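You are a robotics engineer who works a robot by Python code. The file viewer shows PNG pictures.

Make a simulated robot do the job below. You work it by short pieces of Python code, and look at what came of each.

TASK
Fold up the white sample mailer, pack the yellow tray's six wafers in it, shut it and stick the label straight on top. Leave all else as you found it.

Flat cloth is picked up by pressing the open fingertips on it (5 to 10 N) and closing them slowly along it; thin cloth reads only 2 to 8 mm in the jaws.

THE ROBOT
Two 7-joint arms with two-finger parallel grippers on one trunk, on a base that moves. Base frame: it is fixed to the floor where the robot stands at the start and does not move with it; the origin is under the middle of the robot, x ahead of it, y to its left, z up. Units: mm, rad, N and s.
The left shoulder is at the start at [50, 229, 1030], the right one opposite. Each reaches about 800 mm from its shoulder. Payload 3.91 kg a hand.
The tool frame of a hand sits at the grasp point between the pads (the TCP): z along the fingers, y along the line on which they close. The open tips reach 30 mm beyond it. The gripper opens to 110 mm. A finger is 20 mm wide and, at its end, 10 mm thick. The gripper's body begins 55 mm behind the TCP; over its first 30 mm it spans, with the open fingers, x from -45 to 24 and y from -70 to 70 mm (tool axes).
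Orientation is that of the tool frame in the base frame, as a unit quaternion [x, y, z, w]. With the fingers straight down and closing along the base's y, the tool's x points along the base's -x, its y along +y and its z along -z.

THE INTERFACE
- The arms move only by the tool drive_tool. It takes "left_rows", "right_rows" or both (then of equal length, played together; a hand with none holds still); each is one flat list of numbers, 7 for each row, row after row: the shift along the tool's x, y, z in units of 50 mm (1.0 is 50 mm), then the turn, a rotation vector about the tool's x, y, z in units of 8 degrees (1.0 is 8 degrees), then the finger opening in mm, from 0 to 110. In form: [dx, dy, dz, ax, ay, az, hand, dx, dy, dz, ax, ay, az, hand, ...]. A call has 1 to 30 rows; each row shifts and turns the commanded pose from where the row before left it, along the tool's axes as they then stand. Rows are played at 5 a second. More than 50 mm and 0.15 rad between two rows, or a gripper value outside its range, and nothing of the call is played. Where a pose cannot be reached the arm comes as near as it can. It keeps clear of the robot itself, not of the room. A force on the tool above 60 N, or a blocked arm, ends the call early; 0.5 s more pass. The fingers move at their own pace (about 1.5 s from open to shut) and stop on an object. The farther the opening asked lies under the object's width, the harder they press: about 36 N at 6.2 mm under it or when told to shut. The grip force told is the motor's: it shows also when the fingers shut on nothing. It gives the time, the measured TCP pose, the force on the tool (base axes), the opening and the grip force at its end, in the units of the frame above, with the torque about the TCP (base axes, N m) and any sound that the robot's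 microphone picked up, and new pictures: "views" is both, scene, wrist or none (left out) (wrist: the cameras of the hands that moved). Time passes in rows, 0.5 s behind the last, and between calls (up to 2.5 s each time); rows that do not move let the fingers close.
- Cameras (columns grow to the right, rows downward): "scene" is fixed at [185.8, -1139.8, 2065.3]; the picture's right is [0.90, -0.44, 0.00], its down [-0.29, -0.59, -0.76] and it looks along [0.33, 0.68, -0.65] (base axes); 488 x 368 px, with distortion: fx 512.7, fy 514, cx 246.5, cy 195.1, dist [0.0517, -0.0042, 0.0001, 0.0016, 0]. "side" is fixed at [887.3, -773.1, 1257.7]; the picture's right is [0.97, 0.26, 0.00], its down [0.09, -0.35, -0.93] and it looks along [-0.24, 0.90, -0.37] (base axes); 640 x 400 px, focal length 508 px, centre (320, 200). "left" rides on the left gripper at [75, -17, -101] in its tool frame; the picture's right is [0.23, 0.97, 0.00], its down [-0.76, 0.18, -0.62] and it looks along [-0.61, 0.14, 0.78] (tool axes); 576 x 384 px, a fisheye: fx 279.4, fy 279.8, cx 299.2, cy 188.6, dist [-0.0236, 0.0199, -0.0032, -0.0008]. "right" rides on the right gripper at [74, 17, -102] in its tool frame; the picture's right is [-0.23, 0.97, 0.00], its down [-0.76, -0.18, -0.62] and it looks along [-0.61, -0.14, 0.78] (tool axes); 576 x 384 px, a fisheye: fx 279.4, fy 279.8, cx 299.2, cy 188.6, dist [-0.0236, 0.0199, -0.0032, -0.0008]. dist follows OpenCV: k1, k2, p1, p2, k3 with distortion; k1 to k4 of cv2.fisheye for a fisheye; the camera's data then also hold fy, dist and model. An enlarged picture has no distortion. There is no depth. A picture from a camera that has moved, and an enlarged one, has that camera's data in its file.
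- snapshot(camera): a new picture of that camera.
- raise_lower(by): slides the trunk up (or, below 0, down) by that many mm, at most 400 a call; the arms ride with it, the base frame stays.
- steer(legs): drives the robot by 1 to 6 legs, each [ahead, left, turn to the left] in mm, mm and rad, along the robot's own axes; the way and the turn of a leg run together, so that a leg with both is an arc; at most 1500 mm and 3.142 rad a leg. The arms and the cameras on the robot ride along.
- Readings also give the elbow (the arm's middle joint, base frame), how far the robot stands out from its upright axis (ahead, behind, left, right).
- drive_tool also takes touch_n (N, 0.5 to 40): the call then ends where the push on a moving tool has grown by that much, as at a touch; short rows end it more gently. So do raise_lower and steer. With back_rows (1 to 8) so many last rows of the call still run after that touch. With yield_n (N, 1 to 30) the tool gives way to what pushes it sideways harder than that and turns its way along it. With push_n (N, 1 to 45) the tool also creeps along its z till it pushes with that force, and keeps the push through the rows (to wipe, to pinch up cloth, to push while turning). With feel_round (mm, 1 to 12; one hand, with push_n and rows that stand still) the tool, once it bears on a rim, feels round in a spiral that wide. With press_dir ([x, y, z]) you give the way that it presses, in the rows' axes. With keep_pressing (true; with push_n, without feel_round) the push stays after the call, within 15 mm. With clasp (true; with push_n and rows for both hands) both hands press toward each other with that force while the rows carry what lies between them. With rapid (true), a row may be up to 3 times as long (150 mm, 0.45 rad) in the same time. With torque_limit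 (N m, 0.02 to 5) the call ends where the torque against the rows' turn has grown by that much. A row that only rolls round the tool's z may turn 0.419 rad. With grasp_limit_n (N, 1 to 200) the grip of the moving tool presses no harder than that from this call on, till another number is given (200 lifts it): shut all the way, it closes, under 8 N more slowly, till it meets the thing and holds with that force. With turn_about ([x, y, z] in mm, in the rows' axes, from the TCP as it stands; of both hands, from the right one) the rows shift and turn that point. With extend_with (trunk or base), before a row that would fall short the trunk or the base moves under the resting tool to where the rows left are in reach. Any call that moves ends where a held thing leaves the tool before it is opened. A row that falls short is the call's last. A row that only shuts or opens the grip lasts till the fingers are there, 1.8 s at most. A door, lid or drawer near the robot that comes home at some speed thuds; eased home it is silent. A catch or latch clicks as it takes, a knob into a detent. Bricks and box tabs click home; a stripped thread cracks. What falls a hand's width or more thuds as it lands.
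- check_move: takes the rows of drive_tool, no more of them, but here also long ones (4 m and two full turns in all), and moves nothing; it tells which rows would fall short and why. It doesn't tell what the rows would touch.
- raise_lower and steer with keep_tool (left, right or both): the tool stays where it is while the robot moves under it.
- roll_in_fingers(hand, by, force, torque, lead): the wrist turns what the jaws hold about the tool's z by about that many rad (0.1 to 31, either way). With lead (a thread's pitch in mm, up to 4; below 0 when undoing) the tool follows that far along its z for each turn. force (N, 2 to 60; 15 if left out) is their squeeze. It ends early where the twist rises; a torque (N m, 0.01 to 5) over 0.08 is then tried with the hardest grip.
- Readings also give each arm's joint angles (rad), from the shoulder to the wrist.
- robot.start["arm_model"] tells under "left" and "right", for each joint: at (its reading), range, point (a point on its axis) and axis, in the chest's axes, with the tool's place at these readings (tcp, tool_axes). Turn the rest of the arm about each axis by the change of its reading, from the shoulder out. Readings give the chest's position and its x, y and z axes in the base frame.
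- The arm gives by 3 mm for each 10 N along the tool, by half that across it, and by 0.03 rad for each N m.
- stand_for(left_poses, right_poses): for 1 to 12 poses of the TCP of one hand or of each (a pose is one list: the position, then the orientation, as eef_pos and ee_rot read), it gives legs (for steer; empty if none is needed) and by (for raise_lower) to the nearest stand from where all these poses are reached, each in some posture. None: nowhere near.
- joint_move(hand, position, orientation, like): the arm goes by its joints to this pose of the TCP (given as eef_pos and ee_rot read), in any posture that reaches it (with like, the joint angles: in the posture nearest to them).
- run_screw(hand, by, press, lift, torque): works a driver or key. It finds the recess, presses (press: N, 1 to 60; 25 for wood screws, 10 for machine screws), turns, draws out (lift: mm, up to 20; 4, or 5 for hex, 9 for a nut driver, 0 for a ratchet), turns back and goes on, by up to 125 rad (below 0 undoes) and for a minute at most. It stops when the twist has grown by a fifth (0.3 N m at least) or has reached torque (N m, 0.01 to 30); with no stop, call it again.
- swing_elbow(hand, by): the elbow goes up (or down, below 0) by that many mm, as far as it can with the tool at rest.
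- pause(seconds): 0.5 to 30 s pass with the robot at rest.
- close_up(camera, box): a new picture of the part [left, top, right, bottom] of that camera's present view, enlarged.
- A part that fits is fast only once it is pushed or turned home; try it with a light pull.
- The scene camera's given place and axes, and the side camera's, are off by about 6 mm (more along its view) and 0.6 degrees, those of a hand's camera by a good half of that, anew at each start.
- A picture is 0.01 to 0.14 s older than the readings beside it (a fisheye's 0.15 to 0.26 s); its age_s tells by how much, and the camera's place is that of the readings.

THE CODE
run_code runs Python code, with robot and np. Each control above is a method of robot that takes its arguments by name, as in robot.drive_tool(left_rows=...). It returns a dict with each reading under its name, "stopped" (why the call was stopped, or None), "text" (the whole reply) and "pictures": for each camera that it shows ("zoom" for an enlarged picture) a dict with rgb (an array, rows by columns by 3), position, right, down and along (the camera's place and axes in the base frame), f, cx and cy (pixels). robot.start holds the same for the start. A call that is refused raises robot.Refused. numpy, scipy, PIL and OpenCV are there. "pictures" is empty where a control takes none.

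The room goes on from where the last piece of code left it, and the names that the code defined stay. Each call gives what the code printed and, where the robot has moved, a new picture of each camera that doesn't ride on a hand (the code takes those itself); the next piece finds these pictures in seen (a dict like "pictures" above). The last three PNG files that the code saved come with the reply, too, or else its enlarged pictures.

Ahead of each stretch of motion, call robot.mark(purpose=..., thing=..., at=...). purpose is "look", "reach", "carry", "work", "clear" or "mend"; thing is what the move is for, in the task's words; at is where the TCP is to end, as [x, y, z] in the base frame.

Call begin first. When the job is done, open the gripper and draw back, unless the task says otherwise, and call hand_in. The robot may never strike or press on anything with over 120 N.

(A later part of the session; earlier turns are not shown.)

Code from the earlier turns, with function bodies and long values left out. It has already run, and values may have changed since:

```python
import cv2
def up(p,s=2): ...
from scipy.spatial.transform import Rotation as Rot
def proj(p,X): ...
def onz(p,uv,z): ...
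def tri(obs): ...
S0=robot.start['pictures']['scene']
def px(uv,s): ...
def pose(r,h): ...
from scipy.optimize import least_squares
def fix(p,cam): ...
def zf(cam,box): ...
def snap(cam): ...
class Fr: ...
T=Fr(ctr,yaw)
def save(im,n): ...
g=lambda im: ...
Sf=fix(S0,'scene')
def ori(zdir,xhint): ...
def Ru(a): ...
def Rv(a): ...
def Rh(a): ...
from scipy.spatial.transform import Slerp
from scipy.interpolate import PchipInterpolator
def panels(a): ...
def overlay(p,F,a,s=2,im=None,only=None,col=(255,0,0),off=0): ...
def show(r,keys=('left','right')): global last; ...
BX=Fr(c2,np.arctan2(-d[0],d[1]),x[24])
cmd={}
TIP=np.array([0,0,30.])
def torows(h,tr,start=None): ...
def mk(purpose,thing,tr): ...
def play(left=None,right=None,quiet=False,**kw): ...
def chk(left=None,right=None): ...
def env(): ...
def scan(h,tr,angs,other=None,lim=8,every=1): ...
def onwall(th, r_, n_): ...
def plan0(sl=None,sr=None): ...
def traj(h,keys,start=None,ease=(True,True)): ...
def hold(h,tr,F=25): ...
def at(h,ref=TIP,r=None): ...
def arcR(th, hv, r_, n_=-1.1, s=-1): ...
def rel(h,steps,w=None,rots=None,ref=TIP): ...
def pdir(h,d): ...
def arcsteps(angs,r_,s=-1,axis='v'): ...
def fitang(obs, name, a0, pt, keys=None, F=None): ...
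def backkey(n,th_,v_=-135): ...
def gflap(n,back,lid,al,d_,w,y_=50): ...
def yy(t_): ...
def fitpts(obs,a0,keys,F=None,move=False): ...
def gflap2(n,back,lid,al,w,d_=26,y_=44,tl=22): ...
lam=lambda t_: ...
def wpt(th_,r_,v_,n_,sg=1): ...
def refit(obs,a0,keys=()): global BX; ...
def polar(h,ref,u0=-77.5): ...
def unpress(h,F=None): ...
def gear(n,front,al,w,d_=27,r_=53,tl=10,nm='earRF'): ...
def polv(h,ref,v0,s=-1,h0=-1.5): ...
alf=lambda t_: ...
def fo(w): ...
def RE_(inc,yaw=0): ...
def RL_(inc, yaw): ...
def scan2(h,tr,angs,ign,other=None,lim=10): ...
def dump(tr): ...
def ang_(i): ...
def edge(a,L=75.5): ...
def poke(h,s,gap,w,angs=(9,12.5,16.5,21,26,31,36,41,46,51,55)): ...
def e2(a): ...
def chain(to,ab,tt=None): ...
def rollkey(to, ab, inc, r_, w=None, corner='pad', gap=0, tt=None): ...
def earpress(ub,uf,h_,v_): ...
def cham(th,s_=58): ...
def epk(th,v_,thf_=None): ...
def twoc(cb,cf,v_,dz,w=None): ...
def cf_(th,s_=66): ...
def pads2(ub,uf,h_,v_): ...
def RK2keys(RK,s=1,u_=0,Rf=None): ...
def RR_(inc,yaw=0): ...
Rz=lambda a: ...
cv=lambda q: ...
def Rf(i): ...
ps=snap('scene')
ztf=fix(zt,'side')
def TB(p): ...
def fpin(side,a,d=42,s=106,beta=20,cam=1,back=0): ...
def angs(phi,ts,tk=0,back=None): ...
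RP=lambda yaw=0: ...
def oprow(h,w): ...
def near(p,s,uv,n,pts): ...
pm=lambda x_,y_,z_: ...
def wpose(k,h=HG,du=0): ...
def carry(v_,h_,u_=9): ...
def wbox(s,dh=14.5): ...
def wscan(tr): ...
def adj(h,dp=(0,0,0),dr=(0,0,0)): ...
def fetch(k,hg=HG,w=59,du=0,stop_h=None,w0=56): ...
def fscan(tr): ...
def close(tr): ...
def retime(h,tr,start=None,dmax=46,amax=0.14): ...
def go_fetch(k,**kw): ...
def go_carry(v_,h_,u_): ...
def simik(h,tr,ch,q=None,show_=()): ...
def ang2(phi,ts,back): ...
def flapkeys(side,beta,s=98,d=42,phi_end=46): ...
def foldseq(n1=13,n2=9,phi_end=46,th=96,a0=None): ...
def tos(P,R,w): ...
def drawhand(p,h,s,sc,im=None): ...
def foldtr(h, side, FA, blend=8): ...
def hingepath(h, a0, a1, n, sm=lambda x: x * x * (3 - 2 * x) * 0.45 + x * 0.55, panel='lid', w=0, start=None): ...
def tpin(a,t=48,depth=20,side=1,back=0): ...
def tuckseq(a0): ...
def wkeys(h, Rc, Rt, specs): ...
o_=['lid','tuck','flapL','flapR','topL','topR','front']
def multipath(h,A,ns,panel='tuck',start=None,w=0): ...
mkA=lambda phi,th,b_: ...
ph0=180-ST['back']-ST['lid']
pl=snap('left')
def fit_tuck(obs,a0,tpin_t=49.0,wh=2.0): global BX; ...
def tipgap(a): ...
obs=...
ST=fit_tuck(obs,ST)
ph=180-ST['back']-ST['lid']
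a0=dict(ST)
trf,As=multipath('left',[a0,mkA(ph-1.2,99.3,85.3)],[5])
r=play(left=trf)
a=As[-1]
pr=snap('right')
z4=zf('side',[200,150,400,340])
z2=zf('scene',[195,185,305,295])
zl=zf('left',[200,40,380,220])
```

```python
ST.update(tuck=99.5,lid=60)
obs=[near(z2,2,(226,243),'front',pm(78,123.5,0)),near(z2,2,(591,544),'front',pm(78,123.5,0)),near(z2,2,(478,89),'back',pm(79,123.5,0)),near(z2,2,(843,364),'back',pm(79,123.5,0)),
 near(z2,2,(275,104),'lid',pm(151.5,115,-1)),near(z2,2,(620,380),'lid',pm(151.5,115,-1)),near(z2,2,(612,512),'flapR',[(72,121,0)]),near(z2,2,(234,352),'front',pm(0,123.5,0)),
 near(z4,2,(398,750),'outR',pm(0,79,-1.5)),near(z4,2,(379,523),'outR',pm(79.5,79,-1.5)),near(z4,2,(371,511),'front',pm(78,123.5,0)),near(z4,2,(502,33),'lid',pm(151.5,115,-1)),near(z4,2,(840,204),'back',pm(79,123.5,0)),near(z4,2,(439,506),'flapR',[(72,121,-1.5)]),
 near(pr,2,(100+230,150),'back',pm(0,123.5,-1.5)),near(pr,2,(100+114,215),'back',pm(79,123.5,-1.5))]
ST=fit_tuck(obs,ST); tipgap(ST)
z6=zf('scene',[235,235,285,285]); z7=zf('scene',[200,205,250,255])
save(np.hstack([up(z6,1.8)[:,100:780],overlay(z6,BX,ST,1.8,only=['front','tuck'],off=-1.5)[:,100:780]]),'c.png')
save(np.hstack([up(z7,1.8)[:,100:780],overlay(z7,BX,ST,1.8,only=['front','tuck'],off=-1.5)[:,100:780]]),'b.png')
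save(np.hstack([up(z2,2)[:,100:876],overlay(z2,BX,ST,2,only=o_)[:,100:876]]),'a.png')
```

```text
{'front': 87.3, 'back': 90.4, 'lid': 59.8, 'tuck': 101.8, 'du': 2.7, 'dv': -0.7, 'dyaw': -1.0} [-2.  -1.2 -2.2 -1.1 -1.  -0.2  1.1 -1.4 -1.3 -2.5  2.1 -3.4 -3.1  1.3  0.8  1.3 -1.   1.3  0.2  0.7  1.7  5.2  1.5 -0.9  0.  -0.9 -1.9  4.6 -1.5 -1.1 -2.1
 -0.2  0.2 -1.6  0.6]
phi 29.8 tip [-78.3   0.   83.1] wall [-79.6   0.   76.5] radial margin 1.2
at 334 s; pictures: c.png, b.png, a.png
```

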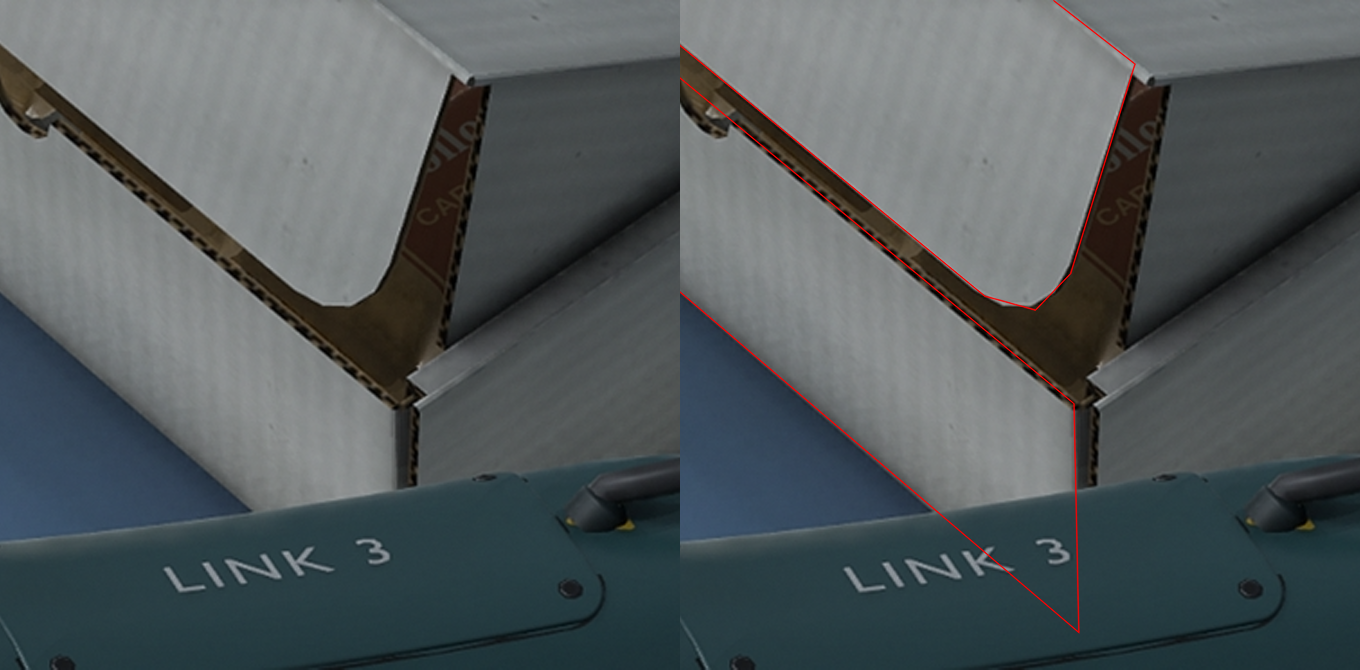

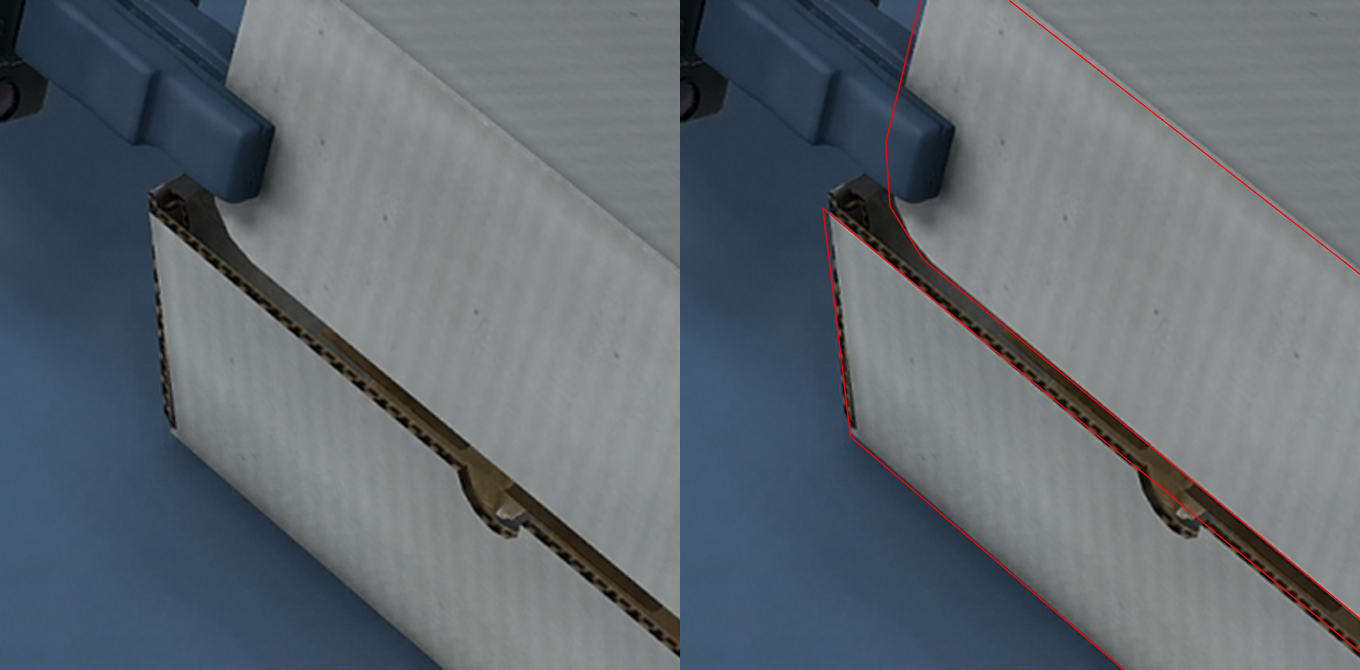

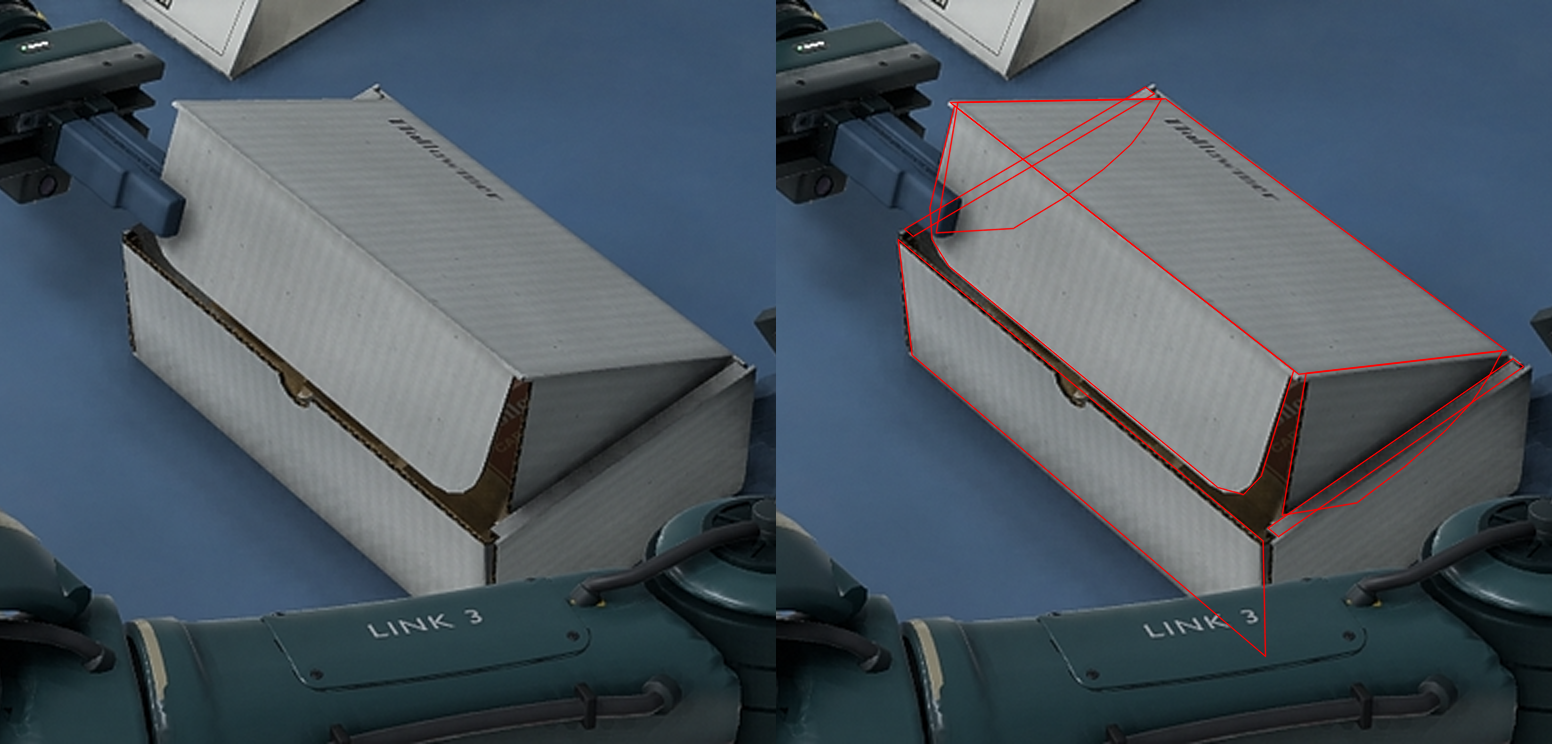

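```python
ph=180-ST['back']-ST['lid']; a0=dict(ST)
trf,As=multipath('left',[a0,mkA(ph-0.8,103,a0['back']-0.3),mkA(ph-4.4,103,a0['back']-0.3)],[2,5]); print(np.round([BX.l(s[0])-BX.l(cmd['left'][0]) for s in trf],1))
mk('work','tuck flap of the mailer',trf); r=play(left=trf,touch_n=5); show(r,('right',))
z2=zf('scene',[195,185,305,295]); z6=zf('scene',[235,235,285,285]); z7=zf('scene',[200,205,250,255]); zl=zf('left',[200,40,380,220])
save(np.hstack([up(z7,1.8)[:,100:780],up(z6,1.8)[:,100:780]]),'b.png'); save(up(z2,2),'c.png'); save(g(up(zl,1.3)),'a.png')
```

```text
[[  0.7   0.   -1. ]
 [  1.    0.   -2.2]
 [  0.7   0.   -3.8]
 [  0.3   0.   -5.4]
 [  0.    0.   -7.2]
 [ -0.3   0.   -9.1]
 [ -0.5   0.  -11.1]]
t 336.2 stopped: None
left tip [-70.6  89.2  96.7] z [0.01, -1.0, 0.01] x [0.23, 0.01, 0.97] F [-5.2  2.4  2. ] w 1.8 36.3 elb [-283.2  496.7  158.3] q [0.74, 0.92, -1.12, 1.72, -0.36, 0.86, -1.57]
["left joints allow a turn about the tool's z of: [1.92, -5.411]"]
   left meas-cmd [-5.1 -0.3 -0.5] [-0.1 -0.3 -1.1] tq [0.01, 0.04, -0.46]
t 336.2 stopped: None
right tip [  88.6 -107.6   14.5] z [-0.16, 0.69, -0.71] x [0.97, 0.23, 0.0] F [ 3.6 -1.7  0.5] w 0.0 28.0 elb [-151.3 -331.2  261.4] q [1.44, 0.52, -1.83, 0.85, -0.62, 1.26, -0.14]
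["left joints allow a turn about the tool's z of: [1.92, -5.411]"]
at 336 s; pictures: scene, side, b.png, c.png, a.png
```

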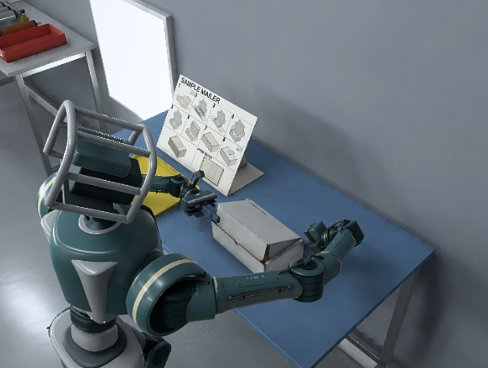

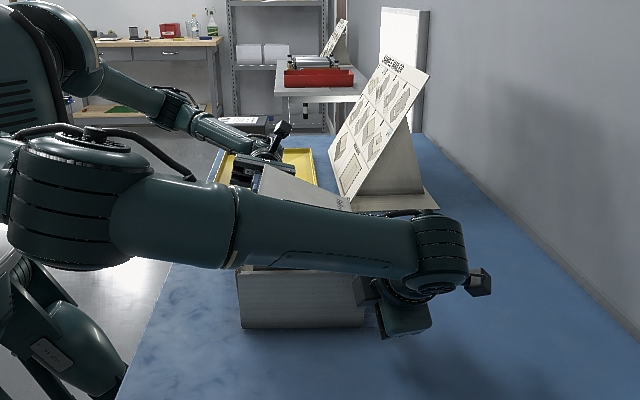

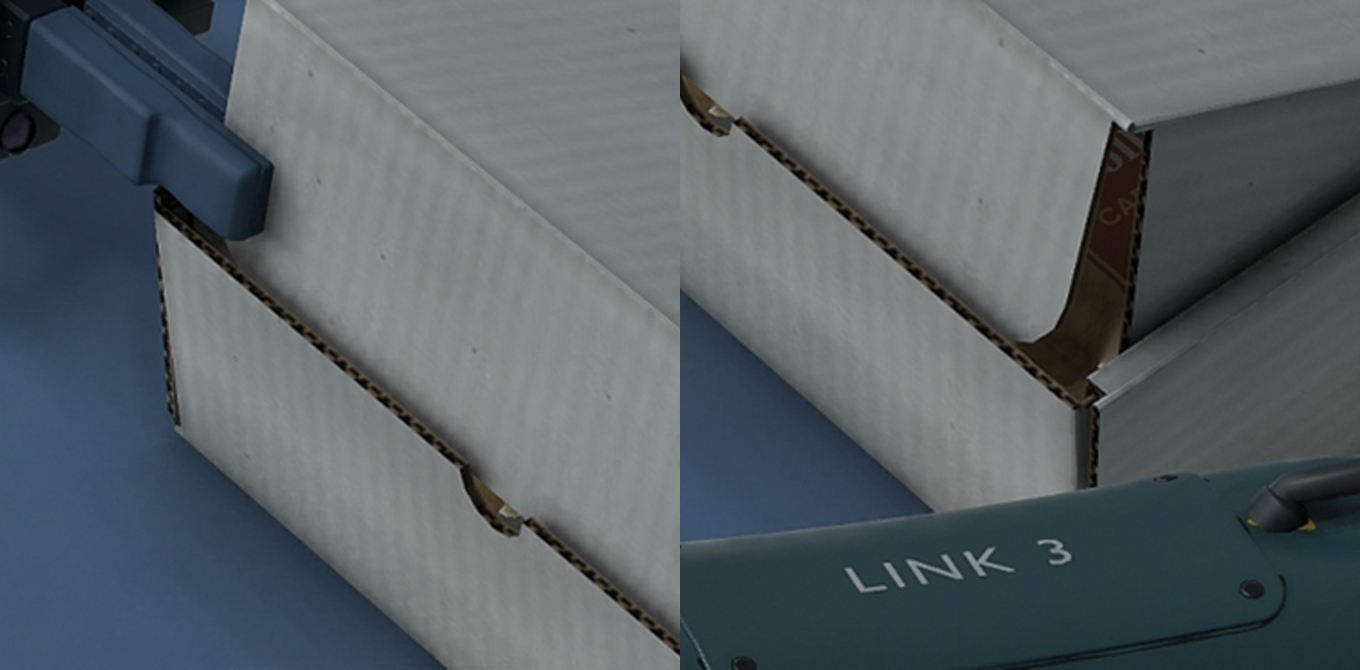

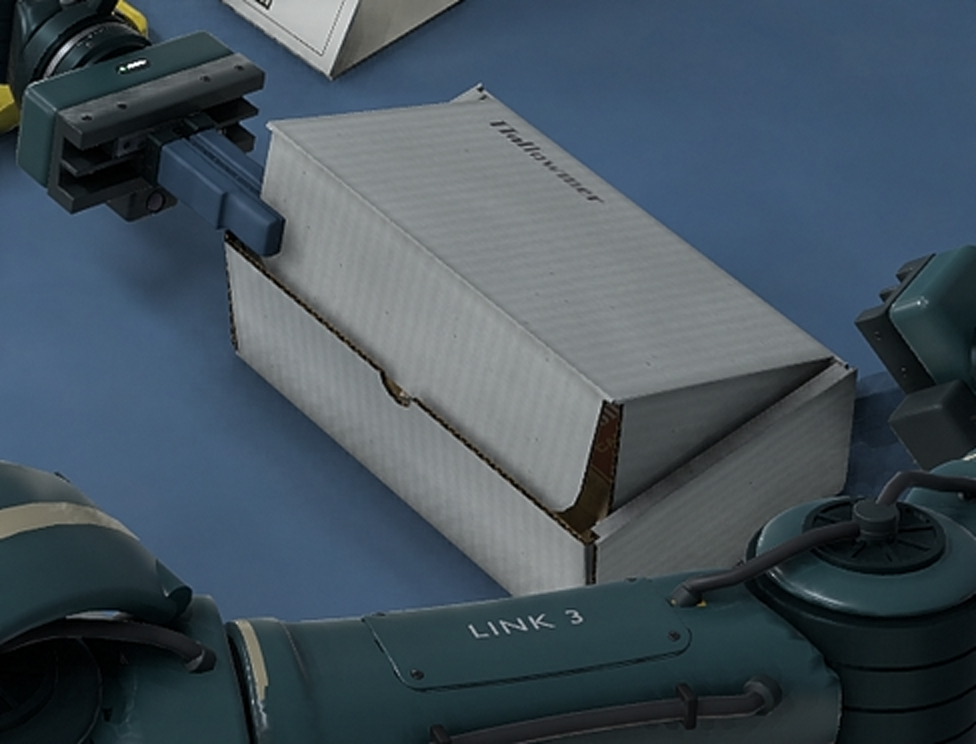

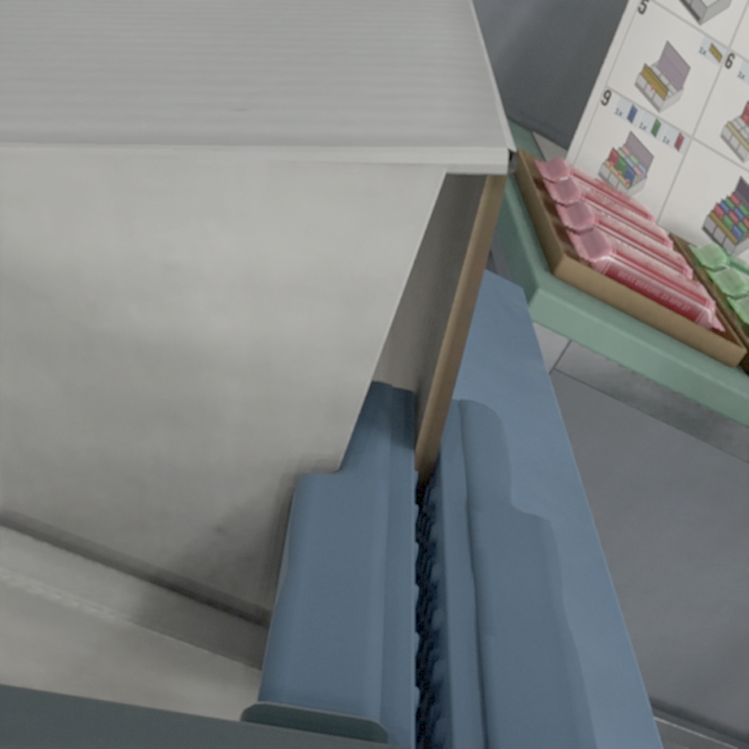

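```python
zs=zf('side',[205,100,285,160]); save(up(zs,2),'a.png')
for k,v in globals().copy().items():
    if isinstance(v,dict) and 'rgb' in v:
        c=T.w([-150,750,90]); uv=proj(v,c)[0]; H_,W_=v['rgb'].shape[:2]
        if 0<uv[0]<W_ and 0<uv[1]<H_ and (c-v['position'])@np.array(v['along'])>0: print(k,v['rgb'].shape,T.l(v['position']),round(v['f']),np.round(uv))
save(cv2.resize(ps['rgb'][130:180,55:115],None,fx=14,fy=14,interpolation=cv2.INTER_CUBIC),'b.png')
save(np.hstack([cv2.resize(q['rgb'][110:190,45:135],None,fx=8,fy=8,interpolation=cv2.INTER_CUBIC) for q in(Sf,S0)]),'c.png')
```

```text
ps (368, 488, 3) [-782.  -807.3 1197.7] 513 [ 86. 143.]
S0 (368, 488, 3) [-783.1 -810.4 1202.8] 513 [ 76. 146.]
D0 (400, 640, 3) [  -2.3 -680.6  395.2] 508 [239. 116.]
zs (400, 640, 3) [  -3.7 -676.9  393.1] 3389 [280.  97.]
zt (400, 640, 3) [  -2.3 -680.6  395.2] 1848 [207.  58.]
z1 (400, 640, 3) [  -3.7 -676.9  393.1] 656 [203.  96.]
Sf (368, 488, 3) [-781.4 -815.8 1203.1] 513 [ 86. 143.]
Df (400, 640, 3) [  -1.3 -680.5  393.3] 508 [239. 115.]
pr (384, 576, 3) [ 187.4 -196.8   95.8] 279 [ 99. 126.]
pd_ (400, 640, 3) [  -3.7 -676.9  393.1] 508 [239. 115.]
v (400, 640, 3) [  -3.7 -676.9  393.1] 508 [239. 115.]
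ztf (400, 640, 3) [  -3.7 -676.9  393.1] 1848 [207.  53.]
pl8 (384, 576, 3) [ 25.4 499.  180.6] 279 [415. 345.]
pl9 (384, 576, 3) [ 27.6 500.7 151.4] 279 [425. 368.]
pl11 (384, 576, 3) [-43.8 493.1 171.3] 279 [344. 359.]
pl12 (384, 576, 3) [-46.  494.9 148.6] 279 [344. 380.]
pl13 (384, 576, 3) [-109.8  492.9  151.2] 279 [274. 375.]
pl15 (384, 576, 3) [-116.9  165.8  335.2] 279 [449. 321.]
at 336 s; pictures: a.png, b.png, c.png
```

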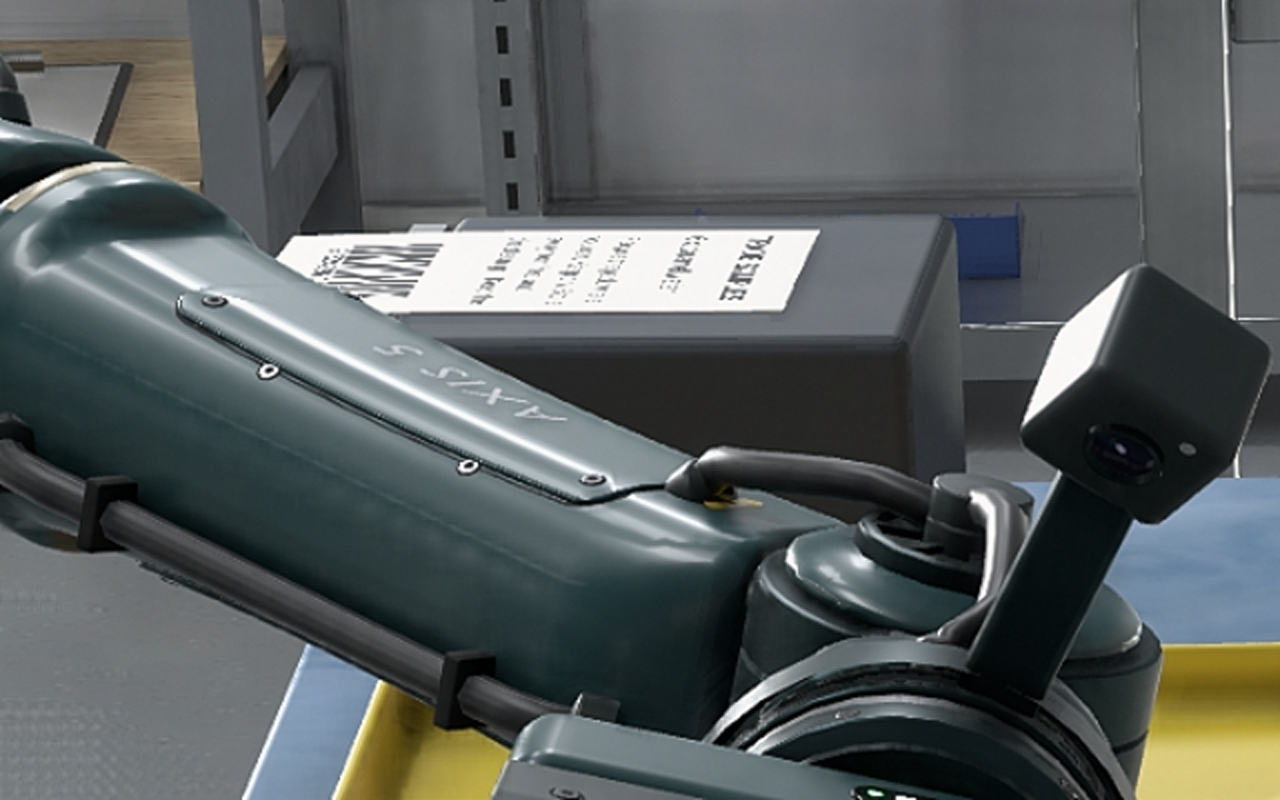

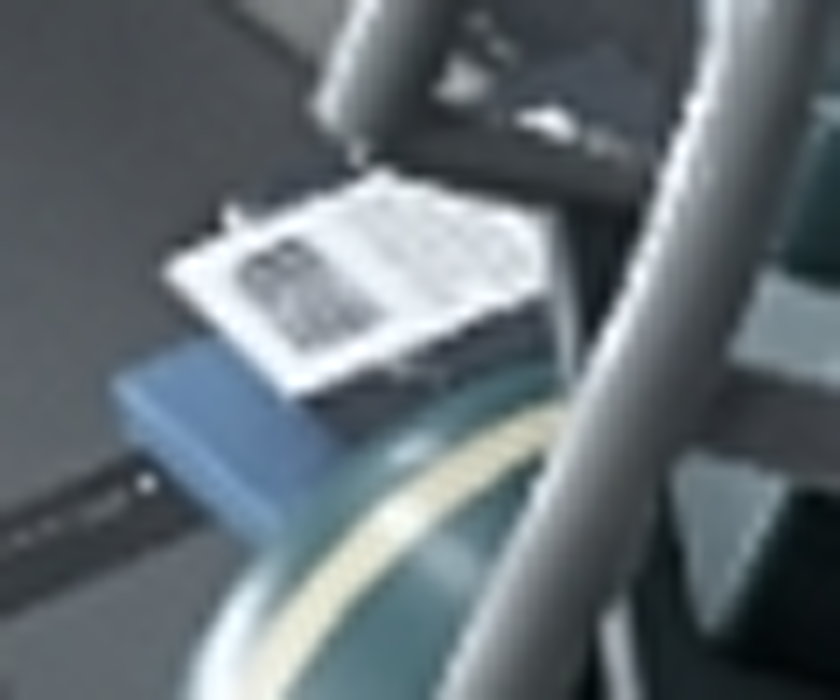

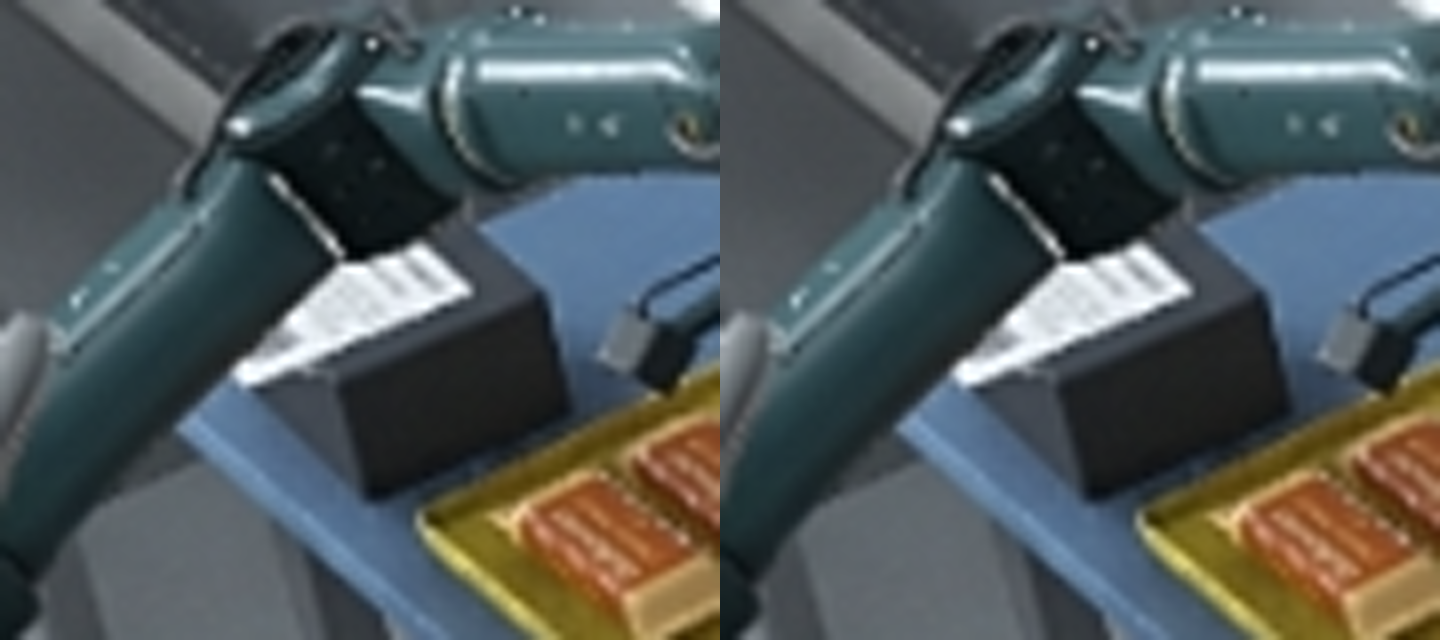

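```python
sc=lambda x_,y_:np.array([55,130])+px((x_,y_),14); sf=lambda x_,y_:np.array([45,110])+px((x_,y_),8)
Sff=fix(robot.start['pictures']['scene'],'scene') if False else Sf
for nm,o in (('near right',[(ps,sc(288,398)),(ztf,px((244,173),2))]),('near left',[(ps,sc(160,270)),(zs,px((293,236),2))]),('far right',[(dict(ps,rgb=None),sf(472,291)),(zs,px((785,311),2))]),
  ('disp top near right',[(ps,sf(335,378)),(ztf,px((313,190),2))]),('disp top far right',[(ps,sf(545,290)),(ztf,px((607,188),2))]),('lip right',[(ps,sc(392,372)),(ztf,px((293,181),2))])):
    X,e=tri(o); print(nm,T.l(X),e)
for hh in (85,90):
    print(hh,T.l(onz(ztf,px(np.array([(244,173),(540,169),(557,125),(270,127)]),2),T.o[2]+hh)))
print(T.l(onz(ztf,px(np.array([(328,360),(625,352),(637,300)]),2),T.o[2]-2.5)))
```

```text
near right [-213.8  721.1   70.7] [1.3, 1.3]
near left [-212.4  790.8   72.9] [0.4, 0.4]
far right [-101.4  711.9   73. ] [0.2, 0.2]
disp top near right [-183.2  695.5   71.5] [1.1, 1.1]
disp top far right [-74.4 693.2  70. ] [0.0, 0.0]
lip right [-192.   707.7   72.3] [1.3, 1.3]
85 [[-204.2  663.    85. ]
 [ -96.8  661.4   85. ]
 [ -94.7  735.3   85. ]
 [-204.5  740.    85. ]]
90 [[-201.   641.2   90. ]
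 [ -95.3  639.7   90. ]
 [ -93.2  712.4   90. ]
 [-201.2  717.    90. ]]
[[-186.5  721.2   -2.5]
 [ -71.9  724.4   -2.5]
 [ -69.8  802.    -2.5]]
at 336 s; pictures: none, as the robot has not moved
```

```python
dT=np.degrees(T.yaw-BX.yaw); print(dT,T.l(BX.o))
def RLab(inc,cam,yaw=0): return Rh(yaw)*ori((np.cos(np.radians(inc)),0,-np.sin(np.radians(inc))),(0,cam,0))
Rc=BX.R.inv()*cmd['left'][1]; pc=BX.l(cmd['left'][0]+cmd['left'][1].apply(TIP)); CHs=np.array(last['chest position']); print(T.l(CHs))
for step,lat in ((0,0),(80,0),(120,60),(150,150)):
  for cam in (1,-1):
    Rg=RLab(0,cam,dT); sl=Slerp([0,1],Rot.concatenate([Rc,Rg]))
    tr=traj('left',[(3,pc+[0,45,5],Rc,10),(10,(-130,400,150),sl(0.45),30),(12,TB((-250,753,80)),Rg,30),(3,TB((-196,753,72)),Rg,30),(4,TB((-250,740,100)),Rg,0),(10,(-120,380,150),RLab(8,cam),0),(10,(-40,-20,91),RLab(8,cam),0)])
    print('step',step,lat,'cam',cam); E,Q,Wr,El=simik('left',tr,CHs+T.R.apply([-step,lat,0]),show_=(12,27,41,51)); print('  maxerr',E.max().round(1))
```

```text
1.3223646005201544 [8.3 0.1 0.6]
[-477.9   34.6  302. ]
step 0 0 cam 1
  12 [0.18, 1.73, -1.13, 1.8, 0.82, 1.38, -1.92] 0.0 elbow [-422.4  572.3  334.3] wrist [-248.5  564.5   89.2]
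  27 [0.02, 1.67, -1.55, 1.1, 1.56, 1.54, -1.0] 0.0 elbow [-425.   573.8  313.2] wrist [-416.  753.   72.]
  41 [-0.19, 2.01, -0.89, 2.48, 2.01, 1.21, -2.12] 24.9 elbow [-391.1  550.7  414.4] wrist [-311.8  411.5  160. ]
  51 [1.13, 0.07, -1.86, 1.95, 2.8, 1.93, -2.97] 0.0 elbow [-148.2  265.8  164.4] wrist [-249.9  -14.   122.2]
  maxerr 44.2
step 0 0 cam -1
  12 [0.82, 2.0, -1.32, 2.03, 0.05, 0.75, -2.48] 0.0 elbow [-504.   553.5  381.6] wrist [-242.   559.8  234.3]
  27 [2.94, 2.54, -1.76, 1.14, -1.32, 1.36, -2.97] 10.0 elbow [-471.5  456.3   62.7] wrist [-415.8  751.1   81.8]
  41 [1.98, 2.26, -2.5, 2.48, -0.77, -0.32, -2.96] 25.0 elbow [-590.2  512.   212.7] wrist [-311.7  411.6  159.9]
  51 [1.13, 0.07, -1.86, 1.95, -0.34, -1.93, -2.97] 0.0 elbow [-148.2  265.8  164.4] wrist [-249.9  -14.   122.2]
  maxerr 44.2
step 80 0 cam 1
  12 [0.26, 1.52, -0.92, 1.62, 0.68, 1.18, -1.69] 0.0 elbow [-485.3  572.   274.3] wrist [-248.5  564.5   89.2]
  27 [0.03, 1.62, -1.27, 1.05, 1.4, 1.28, -0.97] 0.0 elbow [-499.   573.9  298.7] wrist [-416.  753.   72.]
  41 [-0.06, 1.79, -0.61, 2.41, 2.45, 0.93, -2.49] 0.0 elbow [-485.5  568.5  356.1] wrist [-320.7  387.8  181.2]
  51 [1.15, 0.13, -1.77, 1.76, 2.83, 1.67, -2.97] 2.1 elbow [-224.6  281.3  173.1] wrist [-250.2  -13.5  120. ]
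  maxerr 2.1
step 80 0 cam -1
  12 [0.81, 1.75, -1.14, 1.83, -0.17, 0.72, -2.21] 0.0 elbow [-525.7  571.8  333.2] wrist [-242.   559.8  234.3]
  27 [2.94, 2.47, -2.04, 1.14, -1.19, 1.09, -2.97] 14.4 elbow [-543.6  471.3   74.2] wrist [-417.2  743.9   85.6]
  41 [1.82, 1.74, -2.34, 2.42, -0.56, -0.74, -2.84] 0.0 elbow [-537.5  571.6  279.1] wrist [-320.7  387.8  181.2]
  51 [1.34, 0.07, -1.94, 1.76, -0.12, -1.71, -2.79] 0.0 elbow [-206.1  265.7  223.6] wrist [-249.9  -14.   122.2]
  maxerr 14.4
step 120 60 cam 1
  12 [0.24, 1.34, -0.73, 1.67, 0.54, 0.92, -1.64] 0.0 elbow [-511.   621.9  224. ] wrist [-248.5  564.5   89.2]
  27 [-0.09, 1.69, -1.06, 1.33, 1.48, 1.16, -1.19] 0.0 elbow [-533.6  633.1  321.4] wrist [-416.  753.   72.]
  41 [0.76, 1.4, -1.23, 2.38, 2.73, 0.97, -2.97] 0.1 elbow [-490.4  625.1  254.2] wrist [-320.7  387.8  181.2]
  51 [1.14, -0.06, -1.71, 1.44, 2.83, 1.53, -2.97] 6.4 elbow [-268.5  282.   170.2] wrist [-250.6  -13.1  115.5]
  maxerr 7.3
step 120 60 cam -1
  12 [0.89, 1.57, -1.11, 1.88, -0.47, 0.56, -1.9] 0.0 elbow [-526.4  633.3  298.3] wrist [-242.   559.8  234.3]
  27 [2.89, 2.54, -2.2, 1.34, -1.12, 0.9, -2.97] 5.0 elbow [-596.2  513.5   61.3] wrist [-415.5  753.2   77.7]
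  41 [1.91, 1.32, -2.47, 2.38, -0.46, -1.08, -2.71] 0.0 elbow [-454.9  619.7  317.5] wrist [-320.7  387.8  181.2]
  51 [1.41, -0.14, -1.99, 1.45, 0.03, -1.57, -2.73] 0.0 elbow [-248.   261.   243.8] wrist [-249.9  -14.   122.2]
  maxerr 9.9
step 150 150 cam 1
  12 [0.24, 1.06, -0.57, 1.76, 0.27, 0.61, -1.54] 0.0 elbow [-520.6  677.7  148.8] wrist [-248.5  564.5   89.2]
  27 [-0.88, 1.02, 0.52, 1.66, 0.68, 0.42, -1.13] 0.0 elbow [-683.3  682.9  190.4] wrist [-416.  753.   72.]
  41 [0.05, 0.24, -0.22, 2.31, -0.19, -0.93, -1.18] 0.0 elbow [-541.9  482.7    1.2] wrist [-320.6  387.8  181.2]
  51 [1.07, -0.37, -1.57, 0.96, -0.37, -1.3, 0.08] 6.1 elbow [-330.2  280.8  167.1] wrist [-250.9   -5.9  123.3]
  maxerr 6.1
step 150 150 cam -1
  12 [1.19, 1.37, -1.37, 1.97, -0.95, 0.37, -1.39] 0.0 elbow [-497.7  712.6  275.2] wrist [-242.   559.8  234.3]
  27 [2.67, 2.54, -2.44, 1.68, -0.97, 0.49, -2.97] 4.7 elbow [-674.6  601.1   74.6] wrist [-415.1  752.9   77.6]
  41 [1.77, 0.89, -2.3, 2.31, -0.25, -1.38, -2.66] 0.0 elbow [-370.5  643.9  330.5] wrist [-320.7  387.8  181.2]
  51 [1.16, -0.37, -1.7, 0.96, -0.24, -1.33, -2.97] 7.0 elbow [-320.6  280.9  186.3] wrist [-251.    -4.6  123. ]
  maxerr 14.6
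at 336 s; pictures: none, as the robot has not moved
```

```python
ST.update(lid=180-25.3-90.2,back=90.2,tuck=102.8)
obs=[near(z2,2,(227,242),'front',pm(78,123.5,0)),near(z2,2,(592,544),'front',pm(78,123.5,0)),near(z2,2,(480,88),'back',pm(79,123.5,0)),near(z2,2,(845,364),'back',pm(79,123.5,0)),
 near(z2,2,(270,125),'lid',pm(151.5,115,-1)),near(z2,2,(613,403),'lid',pm(151.5,115,-1)),near(z2,2,(236,351),'front',pm(0,123.5,0))]
BX0=BX; a=fit_tuck(obs,ST); tipgap(a); print(T.l(BX.o),T.l(BX0.o)); BX=BX0; ST.update(lid=180-(180-a['back']-a['lid'])-90.2)
def lidpt(phi,s,v_,R,gap=0,back=90.2):
    M=panels(mkA(phi,90,back))['lid'][0]; n=-M[:3,2]; P=(M@[s,0,-1.5,1])[:3]; P[1]=v_
    cs=np.array([R.apply([i*9,j*9,0]) for i in(-1,1) for j in(-1,1)]); return P+n*(gap-(cs@n).min())
RPr=Rv(-12)*RR_(72,0)*Rz(180); ph=180-ST['back']-ST['lid']; print(ph,RPr.as_matrix().round(2))
Rr=BX.R.inv()*cmd['right'][1]; pr_=BX.l(cmd['right'][0]+cmd['right'][1].apply(TIP)); sr=Slerp([0,1],Rot.concatenate([Rr,RPr])); PL=lidpt(ph,124,-25,RPr,0.5)
trr=retime('right',traj('right',[(2,pr_+[9,-16,22],Rr,0),(3,(88,-125,105),sr(0.35),0),(4,PL+[18,-14,22],sr(0.95),0),(3,PL,RPr,0)]))
scan('right',trr,ST,lim=10); chk(right=trr); print(len(trr))
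trl,As=multipath('left',[ST,dict(ST,tuck=ST['tuck']-1.5)],[3]); trl=[(p_+BX.R.apply([-3.5*(i+1)/3,0,0]),R_,w_) for i,(p_,R_,w_) in enumerate(trl)]; print(BX.l(trl[-1][0])-BX.l(cmd['left'][0]))
```

```text
{'front': 88.3, 'back': 90.6, 'lid': 64.3, 'tuck': 101.2, 'du': 0.1, 'dv': -1.7, 'dyaw': -0.4} [ 0.1 -1.1 -1.2 -0.6  0.   1.2  1.2  0.4 -1.9 -0.7  0.5 -1.   1.3  2.1 -0.2 -1.9 -0.5]
phi 25.1 tip [-79.1   0.   70.6] wall [-78.3   0.   76.5] radial margin -1.0
[ 8.4 -1.7  0.6] [8.3 0.1 0.6]
25.11458314163727 [[ 1.   0.1  0.2]
 [ 0.  -0.9  0.3]
 [ 0.2 -0.3 -0.9]]
0 [(2.8, 'f-', 'back'), (4.4, 'f+', 'back'), (4.8, 'F-', 'outR'), (5.0, 'F-', 'back'), (6.4, 'f+', 'outR')]
1 [(7.2, 'f-', 'back'), (8.8, 'f+', 'back'), (8.8, 'f+', 'outR'), (8.8, 'f-', 'outR'), (9.2, 'F-', 'outR')]
2 [(6.4, 'f-', 'back'), (7.4, 'f-', 'outR'), (7.8, 'f+', 'outR'), (8.0, 'f+', 'back'), (8.6, 'f-', 'earRB')]
3 [(4.5, 'f-', 'back'), (4.7, 'f-', 'outR'), (5.1, 'f+', 'outR'), (5.4, 'f+', 'back'), (5.8, 'f-', 'lid')]
11 [(6.1, 'f+', 'lid'), (8.6, 'f-', 'lid')]
12 [(-0.3, 'f+', 'lid'), (2.1, 'f-', 'lid')]
every row is in reach
13
[-4.7  0.   0.2]
at 336 s; pictures: scene, side
```

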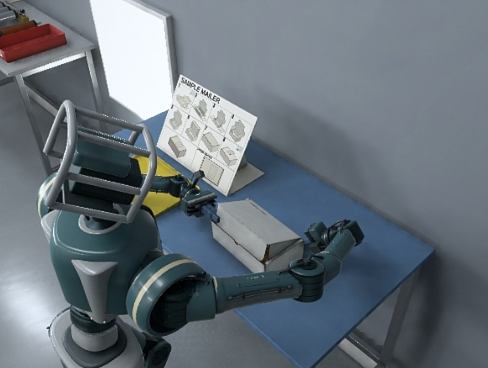

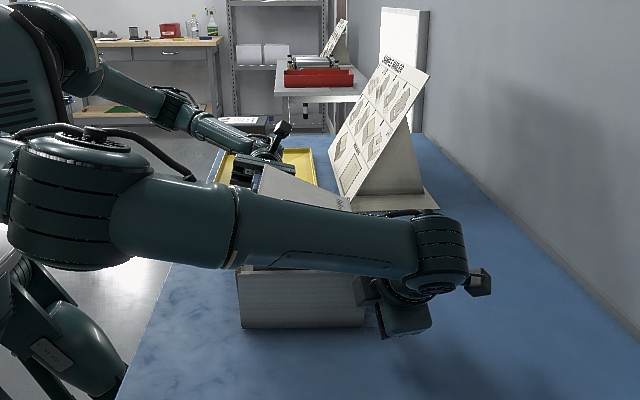

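```python
trr=retime('right',traj('right',[(2,pr_+[11,-16,22],Rr,0),(3,(98,-125,108),sr(0.35),0),(4,PL+[18,-14,22],sr(0.95),0),(3,PL,RPr,0)]))
mk('reach','lid of the mailer',trr); r=play(left=trl,right=trr)
z2=zf('scene',[195,185,305,295]); z4=zf('side',[200,130,400,340]); zl=zf('left',[200,40,380,220])
save(overlay(z4,BX,ST,2,only=['lid','front','tuck','outR']),'b.png'); save(up(z2,2),'c.png'); save(g(up(zl,1.3)),'a.png')
```

```text
t 339.3 stopped: None
left tip [-71.3  89.3  96.6] z [0.02, -1.0, 0.01] x [0.27, 0.01, 0.96] F [-0.4 -1.1 -0.9] w 1.8 36.1 elb [-284.4  500.   159.6] q [0.72, 0.93, -1.12, 1.75, -0.34, 0.83, -1.55]
right tip [-31.1 -26.2 139.4] z [0.2, 0.31, -0.93] x [0.98, -0.0, 0.21] F [ 0.8 -2.1  2.9] w 0.0 27.5 elb [-198.8 -341.4  456.8] q [2.21, 0.53, -2.19, 1.94, -1.21, 0.8, 1.18]
["left joints allow a turn about the tool's z of: [1.92, -5.411]", "right joints allow a turn about the tool's z of: [2.094, -4.189]"]
   left meas-cmd [-1.6 -0.2 -0.9] [-0.4  0.3 -0.1] tq [-0.07, 0.03, -0.09]
   right meas-cmd [-0.1 -1.1  0.5] [-0.1  0.1 -0.1] tq [-0.05, -0.03, 0.05]
at 339 s; pictures: scene, side, b.png, c.png, a.png
```

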